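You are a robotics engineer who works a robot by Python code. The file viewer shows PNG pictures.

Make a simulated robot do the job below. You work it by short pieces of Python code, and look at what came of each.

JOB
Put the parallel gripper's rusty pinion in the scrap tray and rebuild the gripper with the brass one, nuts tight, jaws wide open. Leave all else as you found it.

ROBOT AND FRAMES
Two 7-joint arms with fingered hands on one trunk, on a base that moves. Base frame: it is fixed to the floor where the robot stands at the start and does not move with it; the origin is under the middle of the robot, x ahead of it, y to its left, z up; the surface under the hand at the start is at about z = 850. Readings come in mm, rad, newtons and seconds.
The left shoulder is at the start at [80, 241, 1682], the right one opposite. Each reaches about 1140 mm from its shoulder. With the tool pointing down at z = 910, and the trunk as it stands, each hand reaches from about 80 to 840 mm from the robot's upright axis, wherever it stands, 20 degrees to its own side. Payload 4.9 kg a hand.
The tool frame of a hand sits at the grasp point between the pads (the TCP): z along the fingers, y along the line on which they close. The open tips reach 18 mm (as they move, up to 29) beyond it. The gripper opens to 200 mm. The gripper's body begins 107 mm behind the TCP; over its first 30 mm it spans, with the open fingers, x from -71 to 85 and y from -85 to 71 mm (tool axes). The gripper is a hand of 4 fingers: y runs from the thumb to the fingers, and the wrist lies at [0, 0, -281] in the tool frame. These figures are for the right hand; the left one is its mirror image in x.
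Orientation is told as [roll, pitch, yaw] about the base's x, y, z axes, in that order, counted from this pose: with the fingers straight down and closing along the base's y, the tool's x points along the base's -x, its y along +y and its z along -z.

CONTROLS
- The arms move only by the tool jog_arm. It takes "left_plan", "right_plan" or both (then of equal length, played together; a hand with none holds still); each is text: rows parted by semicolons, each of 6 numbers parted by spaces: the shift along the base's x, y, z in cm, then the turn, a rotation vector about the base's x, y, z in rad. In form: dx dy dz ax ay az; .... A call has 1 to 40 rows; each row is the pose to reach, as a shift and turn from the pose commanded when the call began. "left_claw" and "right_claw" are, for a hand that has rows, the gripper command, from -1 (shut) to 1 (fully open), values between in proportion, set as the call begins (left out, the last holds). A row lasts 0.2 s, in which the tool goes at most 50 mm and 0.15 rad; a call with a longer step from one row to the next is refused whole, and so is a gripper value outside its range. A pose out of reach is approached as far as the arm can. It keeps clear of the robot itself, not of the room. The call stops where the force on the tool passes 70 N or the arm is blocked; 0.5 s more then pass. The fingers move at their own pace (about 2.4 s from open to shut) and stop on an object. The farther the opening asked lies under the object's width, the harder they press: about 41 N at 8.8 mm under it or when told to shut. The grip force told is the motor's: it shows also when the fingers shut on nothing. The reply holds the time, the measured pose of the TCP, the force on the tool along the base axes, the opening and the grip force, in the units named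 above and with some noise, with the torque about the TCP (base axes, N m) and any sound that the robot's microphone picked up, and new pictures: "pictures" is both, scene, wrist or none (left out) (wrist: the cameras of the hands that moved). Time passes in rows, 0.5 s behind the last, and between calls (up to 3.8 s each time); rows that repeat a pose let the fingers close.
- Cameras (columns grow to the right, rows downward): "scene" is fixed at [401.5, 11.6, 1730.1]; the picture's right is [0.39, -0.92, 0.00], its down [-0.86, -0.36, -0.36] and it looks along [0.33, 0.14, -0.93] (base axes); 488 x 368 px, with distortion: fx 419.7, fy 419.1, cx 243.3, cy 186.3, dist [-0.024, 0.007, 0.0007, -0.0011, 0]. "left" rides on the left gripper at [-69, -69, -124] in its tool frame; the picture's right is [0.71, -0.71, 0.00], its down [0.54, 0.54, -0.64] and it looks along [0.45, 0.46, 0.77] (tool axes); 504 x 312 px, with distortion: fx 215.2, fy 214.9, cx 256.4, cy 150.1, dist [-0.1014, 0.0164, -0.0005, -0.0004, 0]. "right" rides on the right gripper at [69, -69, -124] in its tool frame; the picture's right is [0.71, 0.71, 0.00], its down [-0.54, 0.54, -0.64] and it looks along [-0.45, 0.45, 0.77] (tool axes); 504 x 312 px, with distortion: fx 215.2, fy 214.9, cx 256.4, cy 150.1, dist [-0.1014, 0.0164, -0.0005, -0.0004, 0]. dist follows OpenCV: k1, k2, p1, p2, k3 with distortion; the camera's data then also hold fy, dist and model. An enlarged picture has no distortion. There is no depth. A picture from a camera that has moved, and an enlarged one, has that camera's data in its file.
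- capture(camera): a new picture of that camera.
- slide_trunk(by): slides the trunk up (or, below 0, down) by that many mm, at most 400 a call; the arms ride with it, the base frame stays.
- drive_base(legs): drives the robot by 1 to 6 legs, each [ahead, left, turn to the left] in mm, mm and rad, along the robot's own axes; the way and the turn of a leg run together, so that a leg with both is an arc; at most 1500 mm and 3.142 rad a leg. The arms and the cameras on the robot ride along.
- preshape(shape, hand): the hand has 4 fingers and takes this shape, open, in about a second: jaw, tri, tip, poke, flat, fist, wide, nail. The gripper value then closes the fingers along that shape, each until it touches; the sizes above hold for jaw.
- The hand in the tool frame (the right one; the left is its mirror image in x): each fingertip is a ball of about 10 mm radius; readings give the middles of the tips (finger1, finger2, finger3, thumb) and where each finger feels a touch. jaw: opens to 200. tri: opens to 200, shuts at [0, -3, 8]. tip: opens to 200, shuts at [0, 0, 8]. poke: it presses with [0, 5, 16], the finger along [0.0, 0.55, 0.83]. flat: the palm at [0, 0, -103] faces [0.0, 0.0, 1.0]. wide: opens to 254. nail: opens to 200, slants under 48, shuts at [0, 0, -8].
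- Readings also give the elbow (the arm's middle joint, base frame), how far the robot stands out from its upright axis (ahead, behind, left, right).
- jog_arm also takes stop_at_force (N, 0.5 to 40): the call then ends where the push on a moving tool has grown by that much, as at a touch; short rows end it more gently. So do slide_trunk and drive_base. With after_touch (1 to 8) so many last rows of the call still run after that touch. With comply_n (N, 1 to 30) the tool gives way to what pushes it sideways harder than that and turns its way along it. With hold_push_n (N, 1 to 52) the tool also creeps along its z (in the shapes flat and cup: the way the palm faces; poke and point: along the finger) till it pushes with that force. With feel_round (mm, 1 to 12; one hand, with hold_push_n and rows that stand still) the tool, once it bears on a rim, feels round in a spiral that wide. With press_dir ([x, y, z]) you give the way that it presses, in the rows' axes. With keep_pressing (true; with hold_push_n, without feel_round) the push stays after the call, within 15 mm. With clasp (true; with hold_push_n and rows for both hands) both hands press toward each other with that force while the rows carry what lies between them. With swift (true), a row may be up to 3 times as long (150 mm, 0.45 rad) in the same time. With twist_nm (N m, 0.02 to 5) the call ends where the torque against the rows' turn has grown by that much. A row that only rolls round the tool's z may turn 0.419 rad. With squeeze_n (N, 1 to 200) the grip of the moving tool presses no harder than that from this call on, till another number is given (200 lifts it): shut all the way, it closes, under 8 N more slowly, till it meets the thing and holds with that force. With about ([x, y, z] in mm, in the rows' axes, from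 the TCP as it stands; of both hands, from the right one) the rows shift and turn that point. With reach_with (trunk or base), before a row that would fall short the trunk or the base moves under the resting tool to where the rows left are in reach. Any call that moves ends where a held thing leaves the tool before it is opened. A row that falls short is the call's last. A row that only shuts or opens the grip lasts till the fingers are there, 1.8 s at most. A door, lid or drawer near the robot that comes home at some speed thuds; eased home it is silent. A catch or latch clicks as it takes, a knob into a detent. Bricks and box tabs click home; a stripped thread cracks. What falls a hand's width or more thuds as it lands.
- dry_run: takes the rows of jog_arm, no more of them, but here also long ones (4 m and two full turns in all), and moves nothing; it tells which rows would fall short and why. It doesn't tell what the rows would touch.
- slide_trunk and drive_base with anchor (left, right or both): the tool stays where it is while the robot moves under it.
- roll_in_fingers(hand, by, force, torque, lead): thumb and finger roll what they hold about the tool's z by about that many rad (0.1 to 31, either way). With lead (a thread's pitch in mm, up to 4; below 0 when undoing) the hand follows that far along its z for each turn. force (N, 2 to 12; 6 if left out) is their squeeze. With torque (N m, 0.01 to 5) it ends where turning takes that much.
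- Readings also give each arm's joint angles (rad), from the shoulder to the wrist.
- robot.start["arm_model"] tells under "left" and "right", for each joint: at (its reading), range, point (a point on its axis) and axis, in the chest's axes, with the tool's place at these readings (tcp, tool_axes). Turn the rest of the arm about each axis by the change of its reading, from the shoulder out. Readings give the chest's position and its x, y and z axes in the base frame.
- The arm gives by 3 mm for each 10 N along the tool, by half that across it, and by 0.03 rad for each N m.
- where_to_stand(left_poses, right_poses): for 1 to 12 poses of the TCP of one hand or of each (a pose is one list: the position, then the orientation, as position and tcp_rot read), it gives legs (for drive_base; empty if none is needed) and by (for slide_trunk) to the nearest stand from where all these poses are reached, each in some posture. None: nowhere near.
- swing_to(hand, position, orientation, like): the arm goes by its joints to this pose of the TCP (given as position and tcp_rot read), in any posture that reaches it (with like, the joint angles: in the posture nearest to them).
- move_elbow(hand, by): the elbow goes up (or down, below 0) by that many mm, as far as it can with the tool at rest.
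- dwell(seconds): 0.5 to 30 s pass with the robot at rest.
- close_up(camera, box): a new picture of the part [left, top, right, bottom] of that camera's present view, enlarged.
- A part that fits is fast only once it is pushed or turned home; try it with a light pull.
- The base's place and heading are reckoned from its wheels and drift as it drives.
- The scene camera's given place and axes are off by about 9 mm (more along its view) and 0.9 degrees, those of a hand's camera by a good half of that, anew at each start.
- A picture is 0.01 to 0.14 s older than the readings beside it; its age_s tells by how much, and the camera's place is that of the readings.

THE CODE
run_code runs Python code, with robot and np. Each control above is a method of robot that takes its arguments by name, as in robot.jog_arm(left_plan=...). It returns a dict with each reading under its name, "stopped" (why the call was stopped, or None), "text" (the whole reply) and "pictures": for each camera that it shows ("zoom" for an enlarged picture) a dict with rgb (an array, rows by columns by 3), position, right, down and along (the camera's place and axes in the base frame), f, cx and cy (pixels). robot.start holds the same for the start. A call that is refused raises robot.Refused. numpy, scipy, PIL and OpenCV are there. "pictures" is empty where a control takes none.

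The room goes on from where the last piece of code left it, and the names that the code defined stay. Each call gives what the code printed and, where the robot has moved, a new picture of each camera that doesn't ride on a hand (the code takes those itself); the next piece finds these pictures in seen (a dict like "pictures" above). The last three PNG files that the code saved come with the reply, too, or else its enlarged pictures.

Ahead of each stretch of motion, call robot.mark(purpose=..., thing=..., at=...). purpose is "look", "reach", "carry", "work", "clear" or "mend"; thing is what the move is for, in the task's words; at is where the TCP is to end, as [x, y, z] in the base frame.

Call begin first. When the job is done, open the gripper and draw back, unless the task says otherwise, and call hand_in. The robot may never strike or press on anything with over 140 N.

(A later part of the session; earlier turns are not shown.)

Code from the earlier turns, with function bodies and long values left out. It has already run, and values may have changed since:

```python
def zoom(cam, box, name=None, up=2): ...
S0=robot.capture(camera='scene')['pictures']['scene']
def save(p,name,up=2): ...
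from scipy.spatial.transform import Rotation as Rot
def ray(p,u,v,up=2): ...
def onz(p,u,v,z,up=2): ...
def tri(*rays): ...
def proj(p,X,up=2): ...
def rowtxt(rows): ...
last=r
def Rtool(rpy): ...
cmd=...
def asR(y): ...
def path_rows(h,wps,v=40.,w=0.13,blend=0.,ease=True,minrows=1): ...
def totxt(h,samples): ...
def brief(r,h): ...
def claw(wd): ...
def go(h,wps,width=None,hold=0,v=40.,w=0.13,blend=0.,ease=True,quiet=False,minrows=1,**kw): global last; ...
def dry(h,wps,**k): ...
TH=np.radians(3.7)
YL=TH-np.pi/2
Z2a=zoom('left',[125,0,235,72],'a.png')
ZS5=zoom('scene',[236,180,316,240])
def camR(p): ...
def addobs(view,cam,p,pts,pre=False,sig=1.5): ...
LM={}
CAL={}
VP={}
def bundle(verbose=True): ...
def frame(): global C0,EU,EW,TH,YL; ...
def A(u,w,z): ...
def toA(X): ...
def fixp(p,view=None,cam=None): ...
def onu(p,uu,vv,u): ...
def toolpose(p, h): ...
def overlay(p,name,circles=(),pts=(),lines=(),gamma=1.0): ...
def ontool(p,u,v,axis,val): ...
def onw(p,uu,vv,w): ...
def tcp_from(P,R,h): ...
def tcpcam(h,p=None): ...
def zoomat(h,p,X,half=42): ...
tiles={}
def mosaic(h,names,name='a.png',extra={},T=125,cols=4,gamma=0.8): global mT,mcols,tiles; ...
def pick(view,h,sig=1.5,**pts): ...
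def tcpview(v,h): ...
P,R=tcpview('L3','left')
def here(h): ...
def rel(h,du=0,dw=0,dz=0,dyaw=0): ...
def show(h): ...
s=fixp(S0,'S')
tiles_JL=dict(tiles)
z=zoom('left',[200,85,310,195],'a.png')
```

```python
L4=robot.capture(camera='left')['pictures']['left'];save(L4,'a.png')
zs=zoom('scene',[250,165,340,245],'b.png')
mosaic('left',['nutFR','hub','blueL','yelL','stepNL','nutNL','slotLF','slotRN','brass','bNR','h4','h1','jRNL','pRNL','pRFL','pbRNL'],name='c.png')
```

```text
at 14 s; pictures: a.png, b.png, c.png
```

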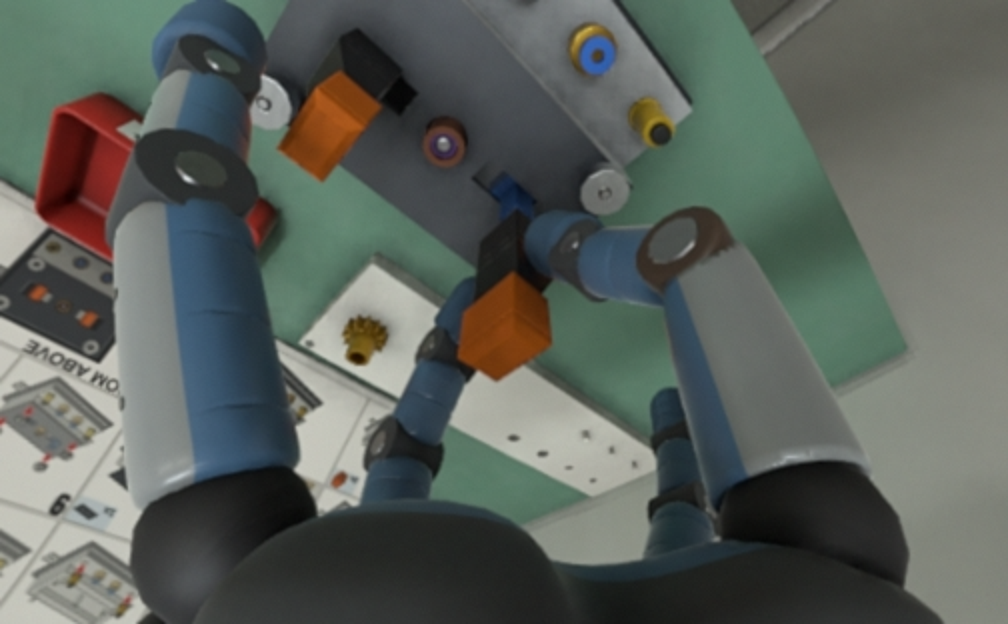

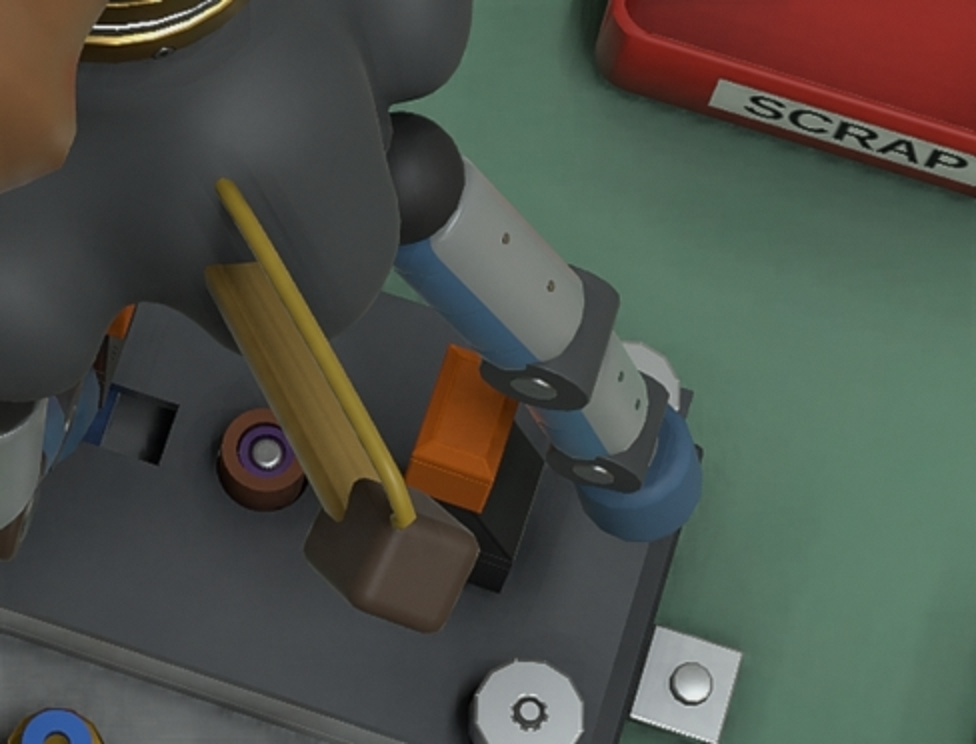

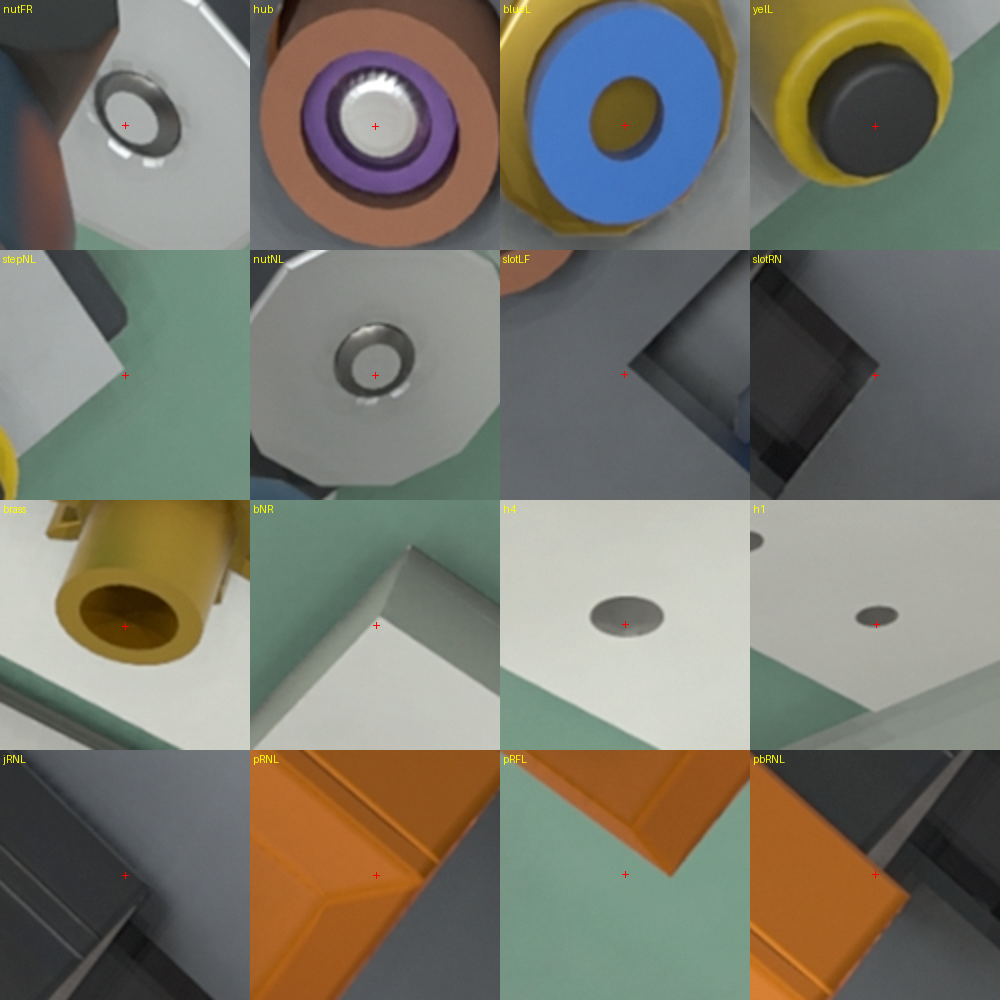

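```python
pick('L4','left',nutFR=(131,118),hub=(379,119),blueL=(626,118),yelL=(876,119),stepNL=(125,369),nutNL=(376,366),slotLF=(627,365),slotRN=(879,365),brass=(129,617),bNR=(380,617),h4=(627,616),h1=(877,616))
t4=dict(tiles)
tiles=tiles_JL
pick('L3g','left',hub=(383,149),blueL=(623,152),yelL=(869,147),stepNL=(118,394),slotLF=(380,393),slotRN=(634,399),brass=(883,382),bscrewR=(134,630),h4=(378,628),h1=(627,627),bNR=(883,634))
bundle();frame()
for v in ('L3','L3g','L4'):
    P,R=tcpview(v,'left');print(v,toA(P),R.as_euler('xyz')*1000)
for n,(u,v),uu in (('pbRNL',(908,897),-12),('jRNL',(148,888),-12),('pRNL',(420,883),-12),('pRFL',(671,877),12)):
    z,du,dv=t4[n];print(n,onu(fixp(z,'L4'),u+du,v+dv,uu))
a=fixp(Z2a,'L2');print('before',onu(a,635,332,-12),onu(a,702,233,-12),onu(a,584,380,-12),onu(a,446,570,12))
s=fixp(zs,'S');print('scene now',onu(s,407,483,-12),onu(s,483,512,-12),onu(s,500,590,-12))
s=fixp(ZS5,'S');print('scene before',onu(s,621,468,-12),onu(s,724,501,-12),onu(s,747,604,-12))
z=zoom('left',[200,85,310,195]);q=fixp(z,'L4')
print('slot outer',toA(onz(q,581,94,905.8)),'post',onu(q,519,40,-6),onu(q,571,97,-6))
```

```text
rms 0.4445368642629746
{'scene': array([ 0.86, -2.54,  4.  ,  1.6 ,  4.91,  1.4 ]), 'left': array([-0.65, -1.94, -4.33,  4.29, -2.48,  0.91]), 'right': array([-0.2 ,  1.92,  3.67, -0.23, -0.64,  0.26])} pre [-1.11  0.56  0.92] sd left [1.07 1.94 2.32 2.01 2.63 3.  ]
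{'R0': array([-0.06,  0.03,  0.03, -0.17,  0.14,  0.23]), 'R1': array([ 0.15,  0.05, -0.06,  0.17, -0.17, -0.27]), 'L1': array([-0.01,  0.04,  0.32, -0.23,  0.27, -1.19]), 'L2': array([ 0.42,  0.93, -0.71, -0.88,  0.38,  0.36]), 'L3': array([-0.06, -0.42, -0.24, -0.09,  0.38,  0.97]), 'L4': array([ 0.32,  0.31,  0.49,  0.82, -1.03,  0.05]), 'L3g': array([-0.88, -0.98,  0.15, -0.36,  0.09, -0.36])}
bad []
L3 [ -0.7   45.94 950.4 ] [   -1.36     6.31 -1508.52]
L3g [ -0.07  45.99 949.54] [   -0.17     5.76 -1508.3 ]
L4 [ -0.41  45.51 985.74] [    0.37     5.97 -1508.7 ]
pbRNL [-12.   -29.99 960.28]
jRNL [-12.   -33.35 911.54]
pRNL [-12.   -30.01 982.43]
pRFL [ 12.   -30.19 983.52]
before [-12.   -32.14 960.63] [-12.   -35.03 912.36] [-12.   -32.15 981.94] [ 12.   -32.06 984.48]
scene now [-12.   -30.71 963.54] [-12.   -47.25 961.  ] [-12.   -56.96 913.18]
scene before [-12.   -32.33 959.18] [-12.   -49.11 959.57] [-12.   -59.07 911.41]
slot outer [ -7.02  55.86 905.8 ] post [ -6.    40.5  904.46] [ -6.    54.08 908.02]
at 14 s; pictures: 154_zoom.png
```

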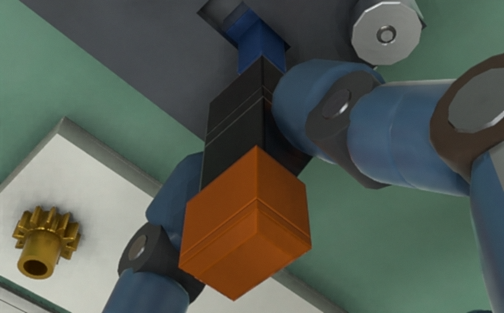

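```python
J1=(10,290);J2=(70,245)
robot.mark(purpose='carry', thing="left jaw", at=list(A(*J1,887)))
wp=[(A(0,60,1000),YL),(A(*J1,1000),YL),(A(*J1,893),YL)]
print(dry('left',wp,blend=50))
r=go('left',wp,blend=50)
show('left')
def touch(h,dz=-10,force=3,step=1.0,**kw):
    p0=cmd[h]['p'].copy()
    r=go(h,[rel(h,dz=dz)],v=step,ease=False,stop_at_force=force,**kw)
    if r['stopped']:
        P,R=tcpcam(h); cmd[h]['p'][2]=(P[2]+r[h+'_position'][2])/2
    return r
r=touch('left',dz=-11,force=3)
show('left')
z=zoom('left',[200,85,310,195],'a.png')
```

```text
every row is in reach
t=16.8 stopped=None cmd=[657.25 346.26 893.  ] position=[657.9, 345.6, 894.0] tcp_rot=[0.0, 0.004, -1.51] wrist_force=[-0.5, 0.0, -0.8] torque=[-0.01, -0.03, -0.02] width=20.6 gripper_force=29.7 fingertips=[[-116.7, -0.4, 6.1], [-0.3, 18.4, 6.8], [115.3, 0.0, 6.5], [0.2, -19.2, 7.3]]
   left_touch: [-, [-0.2, 11.8, 6.3], -, [-0.6, -12.3, 7.2]]
   left joints allow a turn about the tool's z of: [2.618, -3.316]
  tcp(cam) in A [ 10.27 288.88 893.92] rpy [   -0.45     5.01 -1508.76]  reading in A [ 10.61 289.3  894.  ] cmd in A [ 10. 290. 893.]
t=19.6 stopped=stopped in row 11 (left hand): the force on the tool changed by as much as was asked; the commanded pose now lies on the row's line, as far along as the tool got cmd=[657.25 346.26 882.  ] position=[658.1, 345.8, 884.1] tcp_rot=[0.0, 0.004, -1.508] wrist_force=[1.4, 0.1, -0.3] torque=[-0.01, -0.03, 0.0] width=21.0 gripper_force=30.3 fingertips=[[-116.7, -0.4, 6.1], [-0.3, 18.4, 6.8], [115.3, 0.0, 6.5], [0.2, -19.2, 7.3]]
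   left_touch: [-, [0.4, 11.9, 6.9], -, [-0.1, -11.7, 7.2]]
   left joints allow a turn about the tool's z of: [2.618, -3.316]
   stopped in row 11 (left hand): the force on the tool changed by as much as was asked; the commanded pose now lies on the row's line, as far along as the tool got
  tcp(cam) in A [ 10.74 290.26 885.01] rpy [   -0.41     4.87 -1508.41]  reading in A [ 10.82 289.48 884.1 ] cmd in A [ 10.   290.   884.55]
at 20 s; pictures: scene, a.png
```

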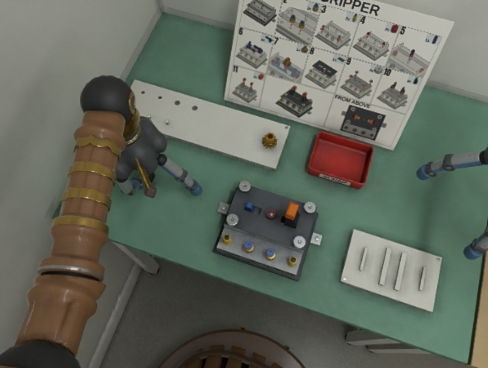

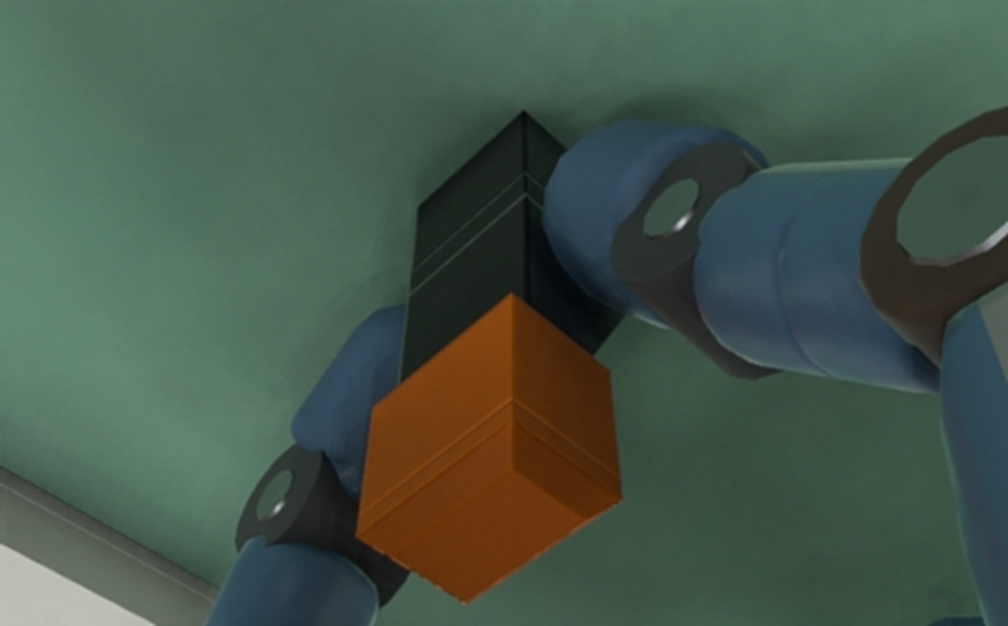

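```python
park={'JL':here('left')}
robot.mark(purpose='clear', thing="left jaw", at=list(A(*J1,960)))
r=go('left',[here('left')],width=46)
zJL=zoom('left',[200,85,310,195],'a.png')
robot.mark(purpose='reach', thing="right jaw", at=list(A(0,-44.3,950)))
wp=[(A(*J1,975),YL),(A(5,230,1025),YL),(A(0,-44.3,1025),YL),(A(0,-44.3,950),YL)]
print(dry('left',wp,blend=22))
r=go('left',wp,blend=22)
show('left')
z=zoom('left',[200,85,310,195],'b.png')
L5=mosaic('left',['nutFR','nutNR','hub','blueL','blueR','yelR','yelL','stepNR','slotLF','slotLN','coverFR','tabR','brass','bscrewR','bNR','nutFL','nutNL','fixFL','fixscrew','h4'],name='c.png')
```

```text
t=21.1 stopped=None cmd=[657.25 346.26 884.55] position=[658.0, 345.7, 884.3] tcp_rot=[0.0, 0.004, -1.508] wrist_force=[0.5, -0.6, -0.3] torque=[-0.01, 0.01, 0.02] width=47.9 gripper_force=0.0 fingertips=[[-144.9, -0.4, -12.3], [0.4, 33.0, 8.7], [143.1, 0.1, -9.4], [0.5, -33.1, 8.6]]
   left_mean force: [-0.08, -0.24, 0.31]
   left joints allow a turn about the tool's z of: [2.618, -3.316]
every row is in reach
t=25.2 stopped=None cmd=[668.39  12.   950.  ] position=[668.1, 11.9, 949.6] tcp_rot=[0.0, 0.004, -1.508] wrist_force=[-0.1, -0.1, 0.4] torque=[-0.01, -0.02, 0.03] width=47.9 gripper_force=0.1 fingertips=[[-145.7, 0.0, -12.6], [0.4, 33.0, 8.7], [143.1, 0.1, -9.4], [0.5, -33.1, 8.6]]
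   left joints allow a turn about the tool's z of: [3.491, -2.443]
  tcp(cam) in A [  0.15 -44.59 950.27] rpy [    0.92     7.23 -1507.61]  reading in A [ -0.3  -44.38 949.6 ] cmd in A [  0.  -44.3 950. ]
at 25 s; pictures: scene, a.png, b.png, c.png
```

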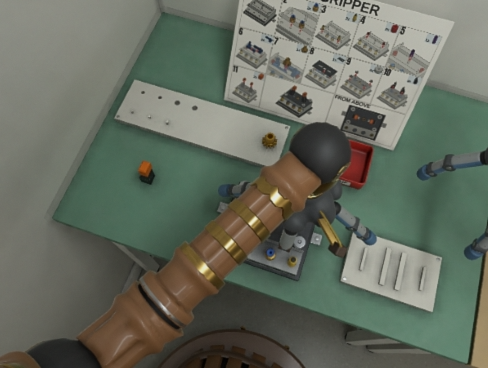

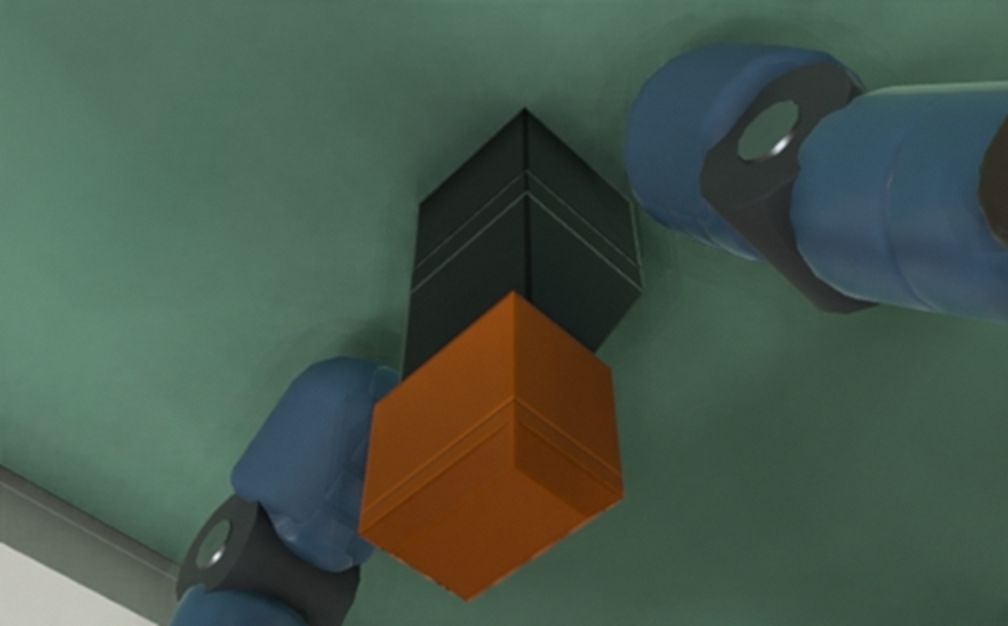

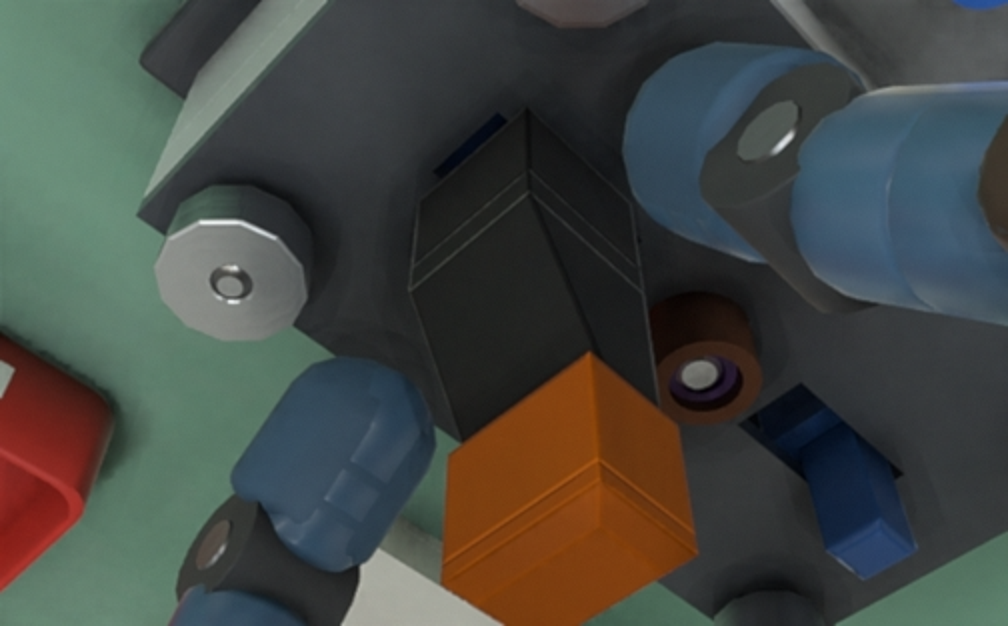

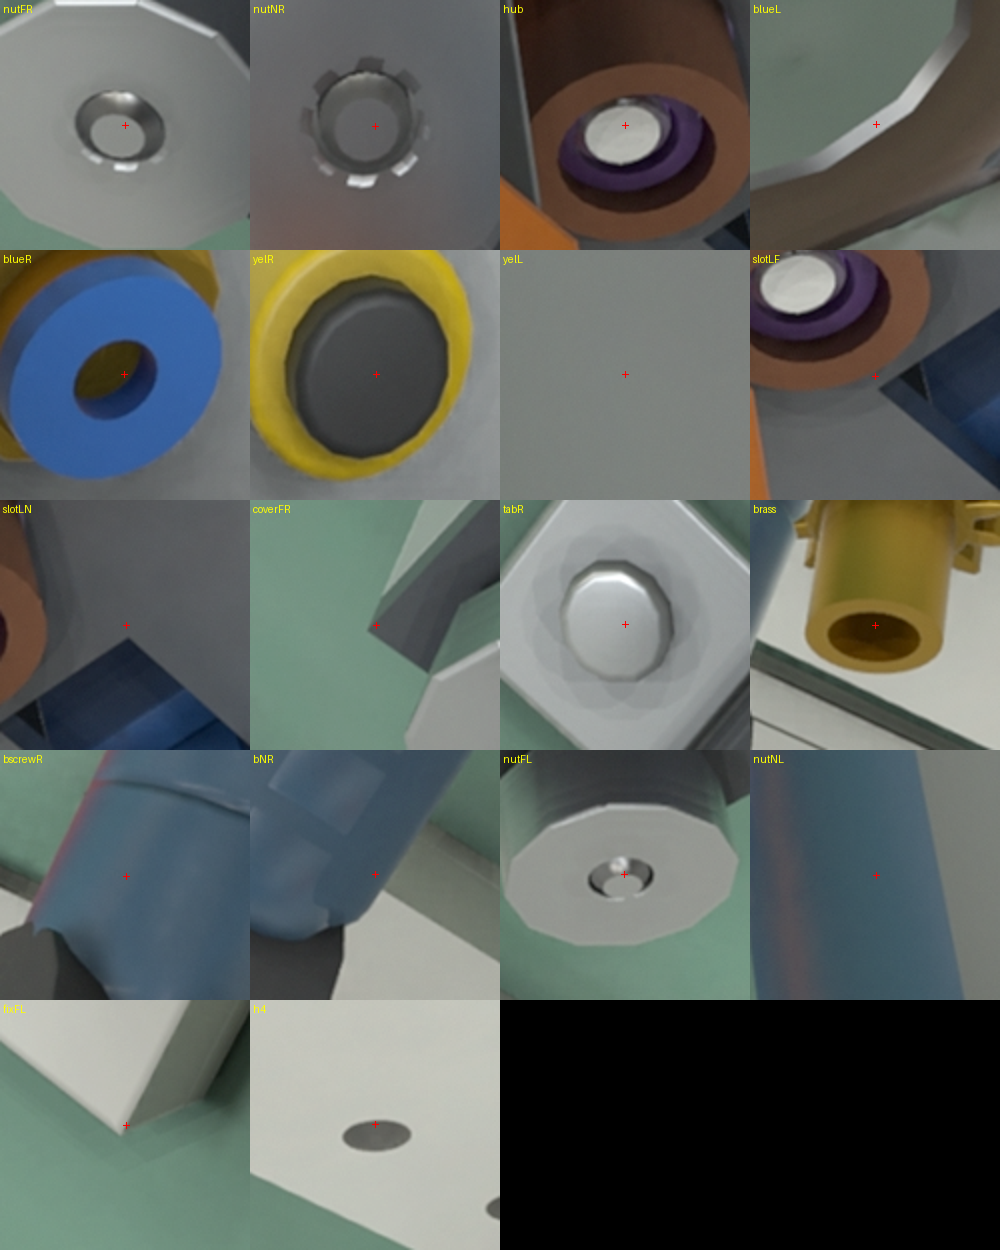

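```python
pick('L5','left',nutFR=(118,135),nutNR=(365,131),hub=(622,135),blueR=(115,380),yelR=(373,376),slotLF=(880,388),slotLN=(129,638),coverFR=(368,631),brass=(874,637),nutFL=(622,888),fixFL=(121,1134),h4=(377,1135))
bundle();frame()
P,R=tcpview('L5','left');print('L5',toA(P),R.as_euler('xyz')*1000)
r=go('left',[rel('left',dw=1.2)],width=0,squeeze_n=30)
JR_ref=zoom('left',[200,85,310,195],'a.png'); grabR=here('left')
robot.mark(purpose='work', thing="right jaw", at=list(A(0,-43,986)))
r=go('left',[rel('left',dz=12)],v=2.5,ease=False)
r=go('left',[rel('left',dz=24)],v=6,ease=False)
z=zoom('left',[200,85,310,195],'b.png')
```

```text
rms 0.4761350415821278
{'scene': array([-0.26, -2.37,  3.37,  1.9 ,  6.19,  0.7 ]), 'left': array([-0.35, -1.94, -4.16,  5.03, -3.58,  0.01]), 'right': array([-0.74,  1.9 ,  3.62, -0.79, -0.74, -0.64])} pre [-1.37  0.49  0.87] sd left [1.04 1.92 2.28 1.85 2.5  2.78]
{'R0': array([-0.07,  0.03,  0.03, -0.21,  0.15,  0.25]), 'R1': array([ 0.18,  0.04, -0.06,  0.21, -0.22, -0.25]), 'L1': array([-0.02,  0.04,  0.28, -0.25,  0.28, -0.77]), 'L2': array([ 0.44,  0.86, -0.49, -0.43,  0.27,  0.5 ]), 'L3': array([ 0.01, -0.54, -0.09,  0.28,  0.17,  1.13]), 'L4': array([ 0.33,  0.25,  0.67,  1.09, -1.33,  0.19]), 'L3g': array([-0.82, -1.1 ,  0.3 , -0.04, -0.16, -0.19]), 'L5': array([-0.14,  0.3 , -0.64, -1.57,  0.79, -0.99])}
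bad []
L5 [ -0.26 -44.44 949.45] [    0.03     5.71 -1508.6 ]
t=25.9 stopped=None cmd=[668.32  13.2  950.  ] position=[669.1, 13.4, 951.1] tcp_rot=[0.0, 0.004, -1.508] wrist_force=[-0.3, -0.6, -0.8] torque=[0.03, 0.02, 0.0] width=36.9 gripper_force=0.1 fingertips=[[-145.7, 0.0, -12.6], [0.4, 28.1, 7.9], [142.4, 0.0, -9.7], [0.6, -26.4, 7.2]]
   left joints allow a turn about the tool's z of: [3.491, -2.443]
t=27.5 stopped=None cmd=[668.32  13.2  962.  ] position=[668.2, 12.3, 960.8] tcp_rot=[0.0, 0.004, -1.508] wrist_force=[-0.6, -0.5, -0.7] torque=[0.02, -0.04, -0.02] width=20.8 gripper_force=30.4 fingertips=[[-128.3, 0.6, -0.1], [0.2, 17.5, 7.2], [130.7, 0.0, -0.5], [0.2, -18.6, 7.6]]
   left_touch: [-, [0.0, 11.7, 6.1], -, [-0.1, -11.9, 7.0]]
   left joints allow a turn about the tool's z of: [3.316, -2.443]
   heard: pop
t=28.8 stopped=None cmd=[668.32  13.2  986.  ] position=[668.5, 13.9, 986.1] tcp_rot=[0.001, 0.004, -1.51] wrist_force=[-0.3, 0.3, 0.4] torque=[-0.01, 0.0, -0.04] width=20.8 gripper_force=30.4 fingertips=[[-116.6, 1.0, 7.6], [0.2, 17.5, 7.2], [127.2, -0.4, 0.6], [0.2, -18.6, 7.6]]
   left_touch: [-, [0.2, 12.3, 6.6], -, [0.0, -11.3, 7.3]]
   left joints allow a turn about the tool's z of: [3.316, -2.443]
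at 29 s; pictures: scene, a.png, b.png
```

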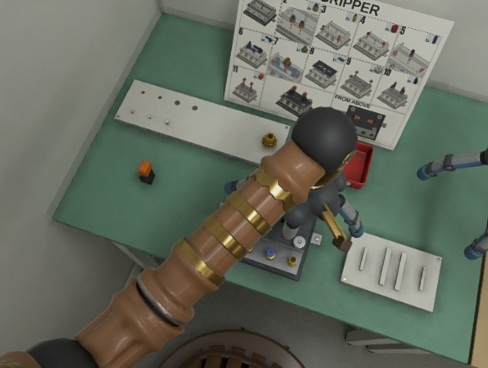

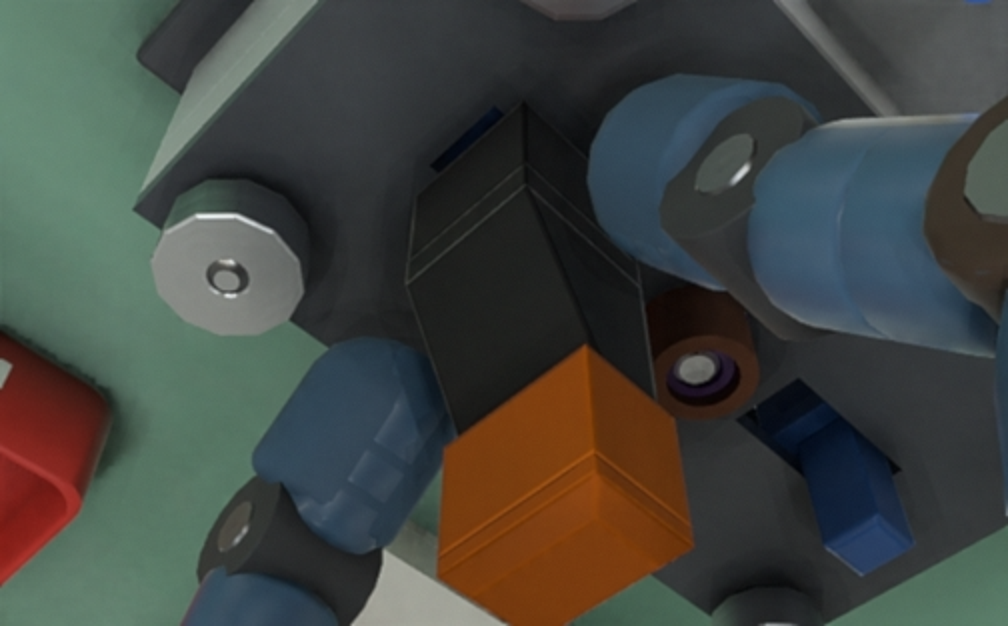

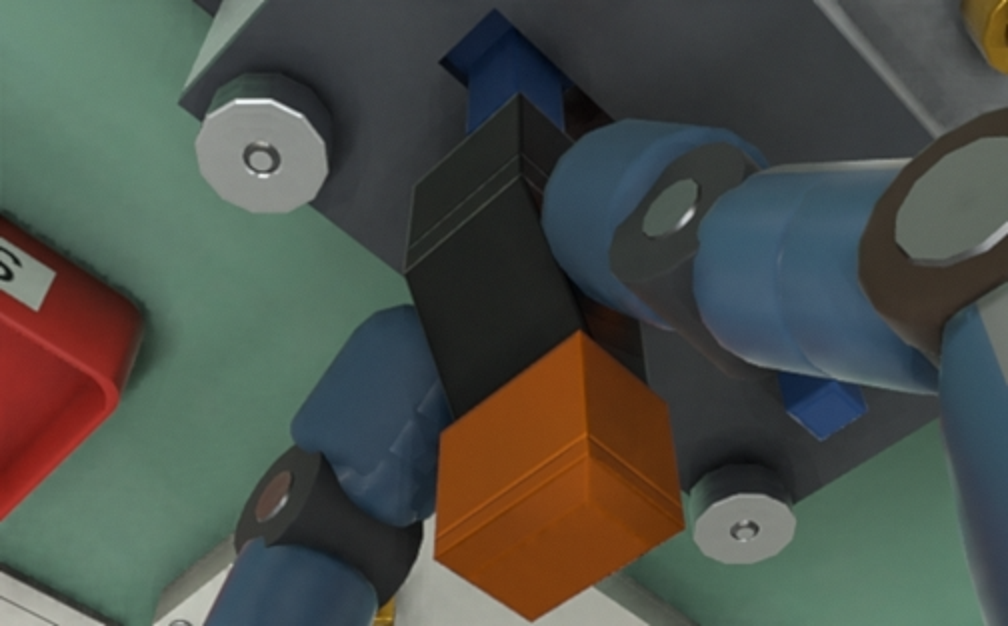

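```python
robot.mark(purpose='carry', thing="right jaw", at=list(A(*J2,888)))
wp=[(A(0,-30,1002),YL),(A(*J2,1002),YL),(A(*J2,893),YL)]
print(dry('left',wp,blend=40))
r=go('left',wp,blend=40)
r=touch('left',dz=-10,force=3)
show('left')
z=zoom('left',[200,85,310,195],'a.png')
```

```text
every row is in reach
t=32.4 stopped=None cmd=[720.01 305.09 893.  ] position=[721.1, 304.9, 892.7] tcp_rot=[0.0, 0.004, -1.508] wrist_force=[-0.1, 0.0, 0.0] torque=[0.04, -0.05, -0.01] width=20.8 gripper_force=30.3 fingertips=[[-116.6, 1.0, 7.6], [0.2, 17.5, 7.2], [127.2, -0.4, 0.6], [0.2, -18.6, 7.6]]
   left_touch: [-, [0.1, 11.4, 6.9], -, [0.0, -11.9, 6.5]]
   left joints allow a turn about the tool's z of: [2.793, -3.142]
t=34.2 stopped=stopped in row 7 (left hand): the force on the tool changed by as much as was asked; the commanded pose now lies on the row's line, as far along as the tool got cmd=[720.01 305.09 883.  ] position=[720.1, 304.5, 889.3] tcp_rot=[0.0, 0.004, -1.508] wrist_force=[0.6, 0.3, 0.0] torque=[-0.03, 0.04, 0.0] width=20.9 gripper_force=29.8 fingertips=[[-116.6, 1.0, 7.6], [0.2, 17.5, 7.2], [127.2, -0.4, 0.6], [0.2, -18.6, 7.6]]
   left_touch: [-, [-0.5, 12.5, 7.2], -, [0.6, -12.9, 7.6]]
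   left joints allow a turn about the tool's z of: [2.793, -3.142]
   stopped in row 7 (left hand): the force on the tool changed by as much as was asked; the commanded pose now lies on the row's line, as far along as the tool got
  tcp(cam) in A [ 69.56 245.19 888.46] rpy [    0.26     6.35 -1508.5 ]  reading in A [ 70.06 244.4  889.3 ] cmd in A [ 70.   245.   888.88]
at 34 s; pictures: scene, a.png
```

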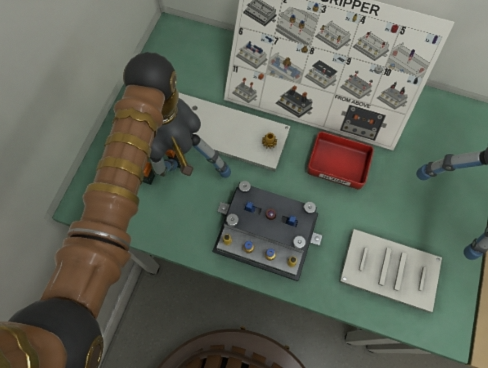

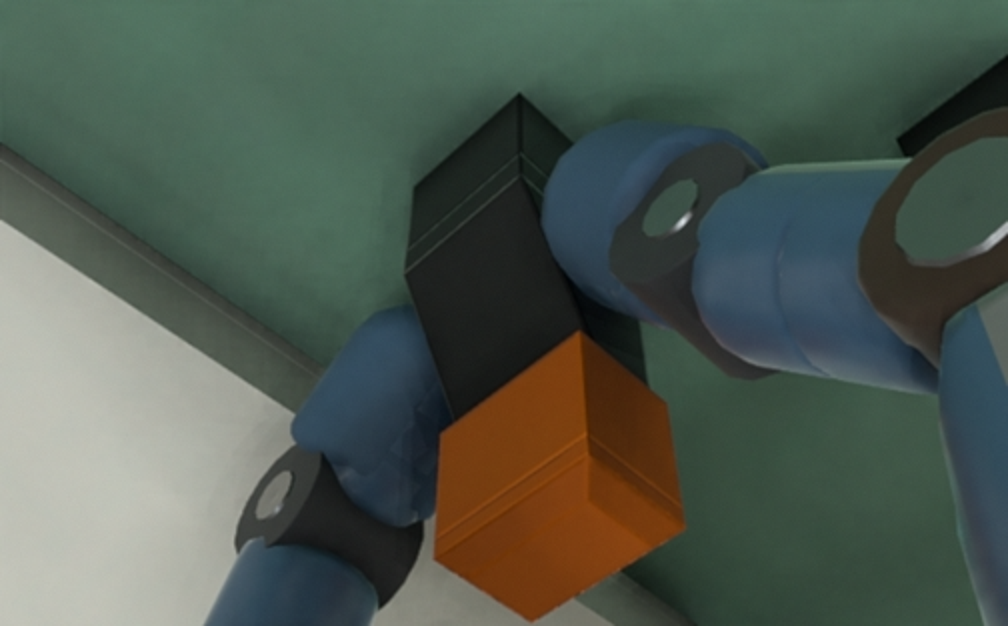

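```python
park['JR']=here('left')
robot.mark(purpose='clear', thing="right jaw", at=list(A(*J2,960)))
r=go('left',[here('left')],width=42)
zJR=zoom('left',[200,85,310,195])
NUT={'NL':(-38,70),'FL':(38,70),'FR':(38,-70),'NR':(-38,-70)}
NY={'NL':TH-0.3,'FL':TH-0.3,'FR':TH+0.3,'NR':TH-0.3}
robot.mark(purpose='reach', thing="near left nut", at=list(A(*NUT['NL'],926)))
wp=[(A(*J2,975),YL),(A(*NUT['NL'],985),NY['NL']),(A(*NUT['NL'],950),NY['NL'])]
print(dry('left',wp,blend=20))
r=go('left',wp,blend=20)
show('left')
L6=mosaic('left',['nutFR','nutNR','nutFL','nutNL','hub','blueL','blueR','yelR','yelL','stepNL','slotLF','slotLN','slotRF','slotRN','coverFL','tabL','tabR','stepNR'],name='c.png')
save(L6,'a.png')
z6=zoom('left',[200,70,310,180],'b.png')
```

```text
t=35.7 stopped=None cmd=[720.01 305.09 888.88] position=[720.6, 305.0, 888.8] tcp_rot=[0.0, 0.004, -1.508] wrist_force=[-0.3, 0.1, 0.2] torque=[-0.02, 0.0, -0.01] width=41.9 gripper_force=0.0 fingertips=[[-143.4, -0.3, -10.3], [-0.6, 31.4, 7.8], [140.9, 0.1, -9.1], [-0.3, -30.8, 8.2]]
   left_mean force: [-0.15, -0.03, 0.63]
   left joints allow a turn about the tool's z of: [2.793, -3.142]
every row is in reach
t=39.2 stopped=None cmd=[623.42 123.54 950.  ] position=[623.3, 123.1, 951.0] tcp_rot=[-0.001, 0.0, -0.231] wrist_force=[0.5, -0.1, 0.0] torque=[0.0, -0.03, -0.01] width=41.9 gripper_force=0.1 fingertips=[[-145.8, 0.6, -13.5], [-0.6, 31.4, 7.8], [145.9, 0.2, -13.1], [0.1, -29.8, 8.2]]
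   left joints allow a turn about the tool's z of: [4.538, -1.571]
  tcp(cam) in A [-36.77  69.27 949.85] rpy [   1.05   -0.37 -233.25]  reading in A [-38.15  69.56 951.  ] cmd in A [-38.  70. 950.]
at 39 s; pictures: scene, c.png, a.png, b.png
```

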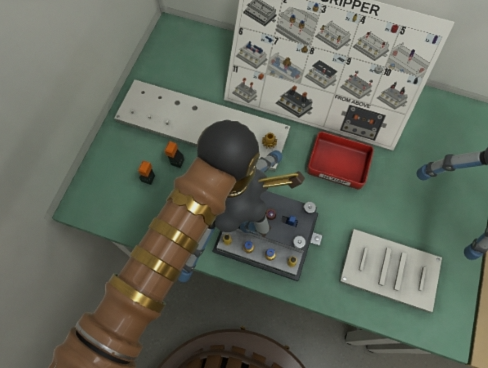

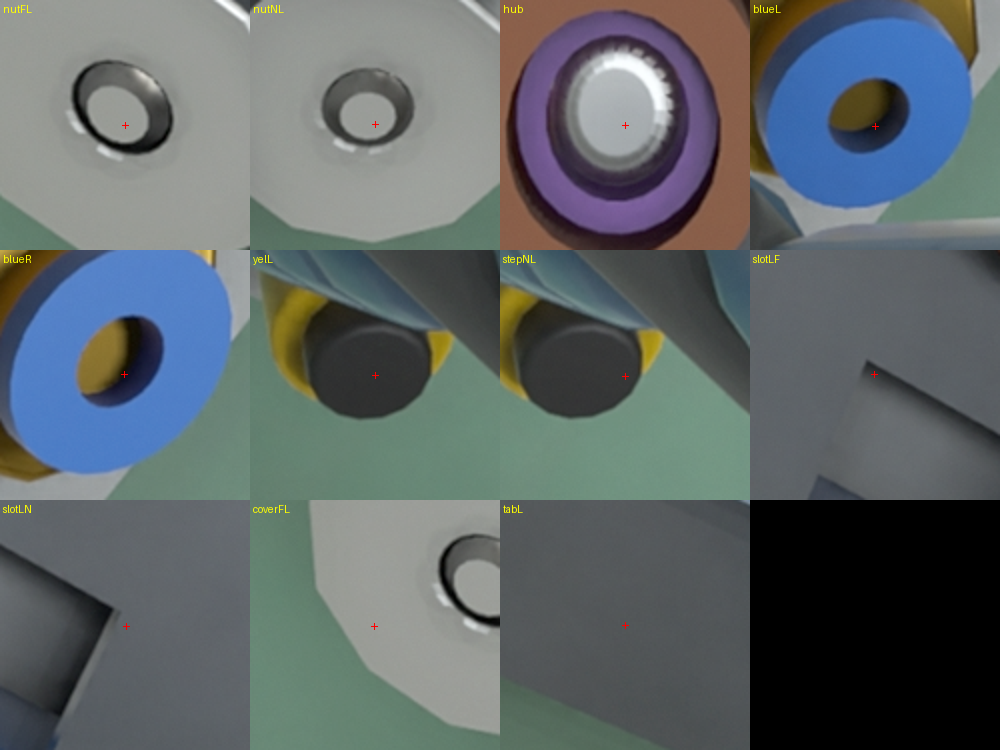

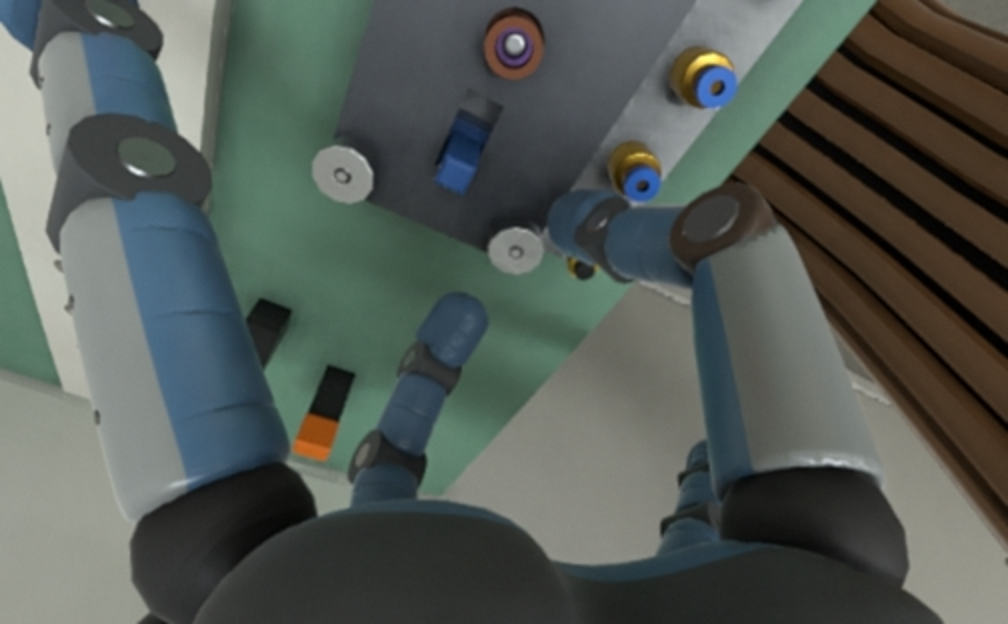

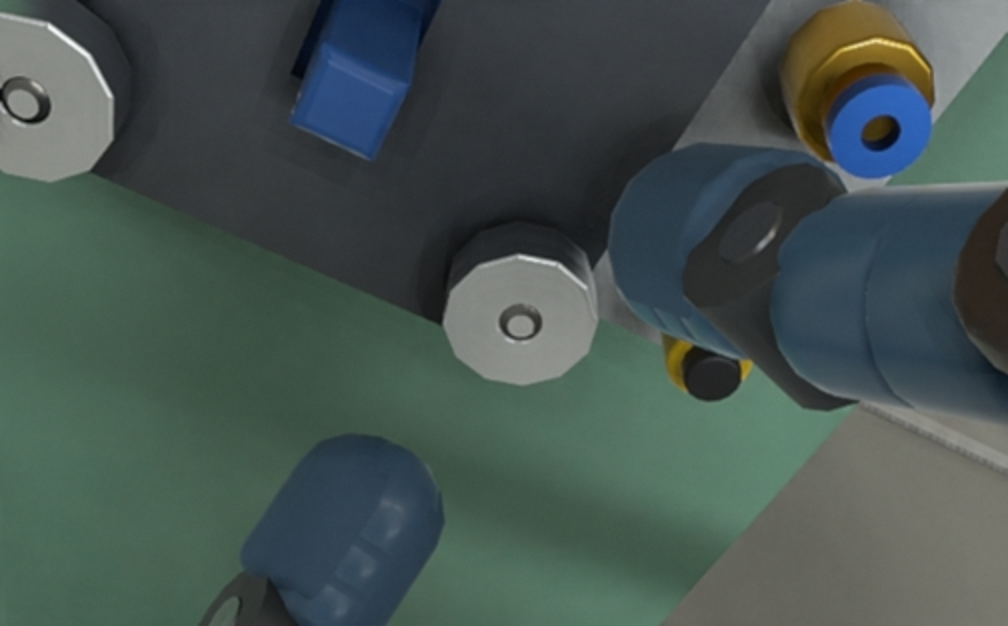

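```python
pick('L6','left',nutFL=(117,115),nutNL=(368,116),hub=(616,111),blueL=(869,116),blueR=(120,361),yelL=(369,372),slotLF=(867,360),slotLN=(121,611))
bundle();frame()
P,R=tcpview('L6','left');print('L6',toA(P),R.as_euler('xyz')*1000)
for k in ('nutNR','nutFR','nutNL','nutFL','hub','coverNL','slotLF','brass','tabL','yelL','blueL'): print(k,toA(LM[k]))
q=fixp(z6,'L6')
def circ(u,w,z,rad,n=48): return [A(u+rad*np.cos(t),w+rad*np.sin(t),z) for t in np.linspace(0,2*np.pi,n+1)]
def onaxis(p,uu,vv,u,w):
    o,d=ray(p,uu,vv);X,e=tri((o,d),(A(u,w,900),np.array([0,0,1.])));return toA(X),e
print('top centre',onaxis(q,521,319,-38,70))
for zz in (920,920.5,921): print(zz,[np.linalg.norm((toA(onz(q,*v,zz))-[-38,70,zz])) for v in ((443,317),(598,322),(521,386),(520,254))])
for zz in (905.8,907,908,909): print('bottom',zz,np.linalg.norm((toA(onz(q,520,221,zz))-[-38,70,zz])))
for zz in (931,932,933): print('post',zz,[toA(onz(q,*v,zz)) for v in ((293,124),(374,158),(407,86),(329,59))])
print('slot',toA(onz(q,292,73,905.8)))
```

```text
rms 0.49831916488827777
{'scene': array([-0.49, -3.71,  3.65,  0.76,  6.35, -0.2 ]), 'left': array([-0.72, -1.56, -3.53,  6.2 , -2.72, -0.44]), 'right': array([-1.26,  2.4 ,  4.24, -0.16, -0.31, -1.13])} pre [-1.38  0.35  0.98] sd left [0.72 1.86 2.22 1.61 2.27 2.54]
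{'R0': array([-0.07,  0.02,  0.05, -0.24,  0.23,  0.3 ]), 'R1': array([ 0.21,  0.05, -0.08,  0.2 , -0.28, -0.26]), 'L1': array([ 0.2 , -0.02,  0.08, -0.15, -0.21, -0.76]), 'L2': array([ 0.47,  0.9 , -0.41, -0.35,  0.29,  0.37]), 'L3': array([-0.02, -0.56, -0.04,  0.48,  0.3 ,  0.96]), 'L4': array([ 0.35,  0.27,  0.76,  1.21, -1.19,  0.01]), 'L3g': array([-0.84, -1.11,  0.36,  0.13, -0.  , -0.37]), 'L5': array([-0.12,  0.2 , -0.67, -1.49,  0.34, -0.73]), 'L6': array([-0.29,  0.14, -0.02, -0.24, -0.09,  0.43])}
bad []
L6 [-37.53  69.21 949.8 ] [   0.84   -0.51 -232.83]
nutNR [-37.96 -70.06 920.9 ]
nutFR [ 38.01 -70.19 920.89]
nutNL [-38.07  70.12 920.87]
nutFL [ 38.02  70.14 920.92]
hub [ -0.07  -0.05 915.96]
coverNL [-48.27  85.06 905.86]
slotLF [  7.36  22.09 905.89]
brass [180.07  58.01 893.38]
tabL [  0.04 106.81 851.72]
yelL [-73.94  68.99 912.45]
blueL [-74.19  23.08 906.03]
top centre (array([-38.02,  69.99, 919.03]), [0.02, 0.02])
920 [np.float64(11.979115333792752), np.float64(11.892557514011171), np.float64(12.116151287802856), np.float64(12.01476262718847)]
920.5 [np.float64(11.97418510803804), np.float64(11.859420274644169), np.float64(11.749181376752947), np.float64(12.304126478496896)]
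921 [np.float64(11.978174702085989), np.float64(11.835404050150142), np.float64(11.382211466216784), np.float64(12.593490621628067)]
bottom 905.8 9.734674994340653
bottom 907 10.38715649200222
bottom 908 10.9308922106648
bottom 909 11.474628806442666
post 931 [array([  5.15,  50.76, 931.  ]), array([ -5.83,  50.21, 931.  ]), array([ -5.58,  39.41, 931.  ]), array([  4.32,  40.78, 931.  ])]
post 932 [array([  5.19,  50.27, 932.  ]), array([ -5.72,  49.72, 932.  ]), array([ -5.47,  39.  , 932.  ]), array([  4.36,  40.36, 932.  ])]
post 933 [array([  5.23,  49.78, 933.  ]), array([ -5.6 ,  49.24, 933.  ]), array([ -5.36,  38.59, 933.  ]), array([  4.4 ,  39.94, 933.  ])]
slot [  7.23  55.79 905.8 ]
at 39 s; pictures: none, as the robot has not moved
```

```python
cmd['left']['p']=(tcpview('L6','left')[0]+cmd['left']['p'])/2
r=go('left',[(A(*NUT['NL'],929),NY['NL'])],v=12)
r=touch('left',dz=-9,force=2)
show('left')
L7=mosaic('left',['nutFL','nutNL','hub','blueL','blueR','slotLF','slotLN','slotRF','slotRN','yelR','nutFR','h1'],name='c.png')
z7=zoom('left',[200,85,310,195],'b.png')
```

```text
t=40.5 stopped=None cmd=[623.86 123.74 929.  ] position=[624.2, 122.9, 928.9] tcp_rot=[-0.001, 0.002, -0.233] wrist_force=[-0.1, -0.1, 0.5] torque=[-0.01, -0.03, 0.04] width=41.9 gripper_force=0.1 fingertips=[[-145.8, 0.6, -13.5], [-0.6, 31.4, 7.8], [145.9, 0.2, -13.1], [0.1, -29.8, 8.2]]
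   left joints allow a turn about the tool's z of: [4.538, -1.571]
t=42.6 stopped=None cmd=[623.86 123.74 920.  ] position=[625.1, 121.1, 928.5] tcp_rot=[-0.023, 0.001, -0.237] wrist_force=[-1.7, -5.4, 9.1] torque=[0.19, -0.04, -0.02] width=43.4 gripper_force=0.0 fingertips=[[-145.8, 0.6, -13.5], [-0.6, 31.4, 7.8], [145.9, 0.2, -13.1], [0.2, -30.4, 8.3]]
   left_touch: [-, -, -, [-2.8, -33.3, 17.7]]
   left joints allow a turn about the tool's z of: [4.538, -1.571]
  tcp(cam) in A [-37.69  67.18 927.98] rpy [ -23.93   -0.04 -238.48]  reading in A [-36.94  67.29 928.5 ] cmd in A [-38.  70. 920.]
at 43 s; pictures: scene, c.png, b.png
```

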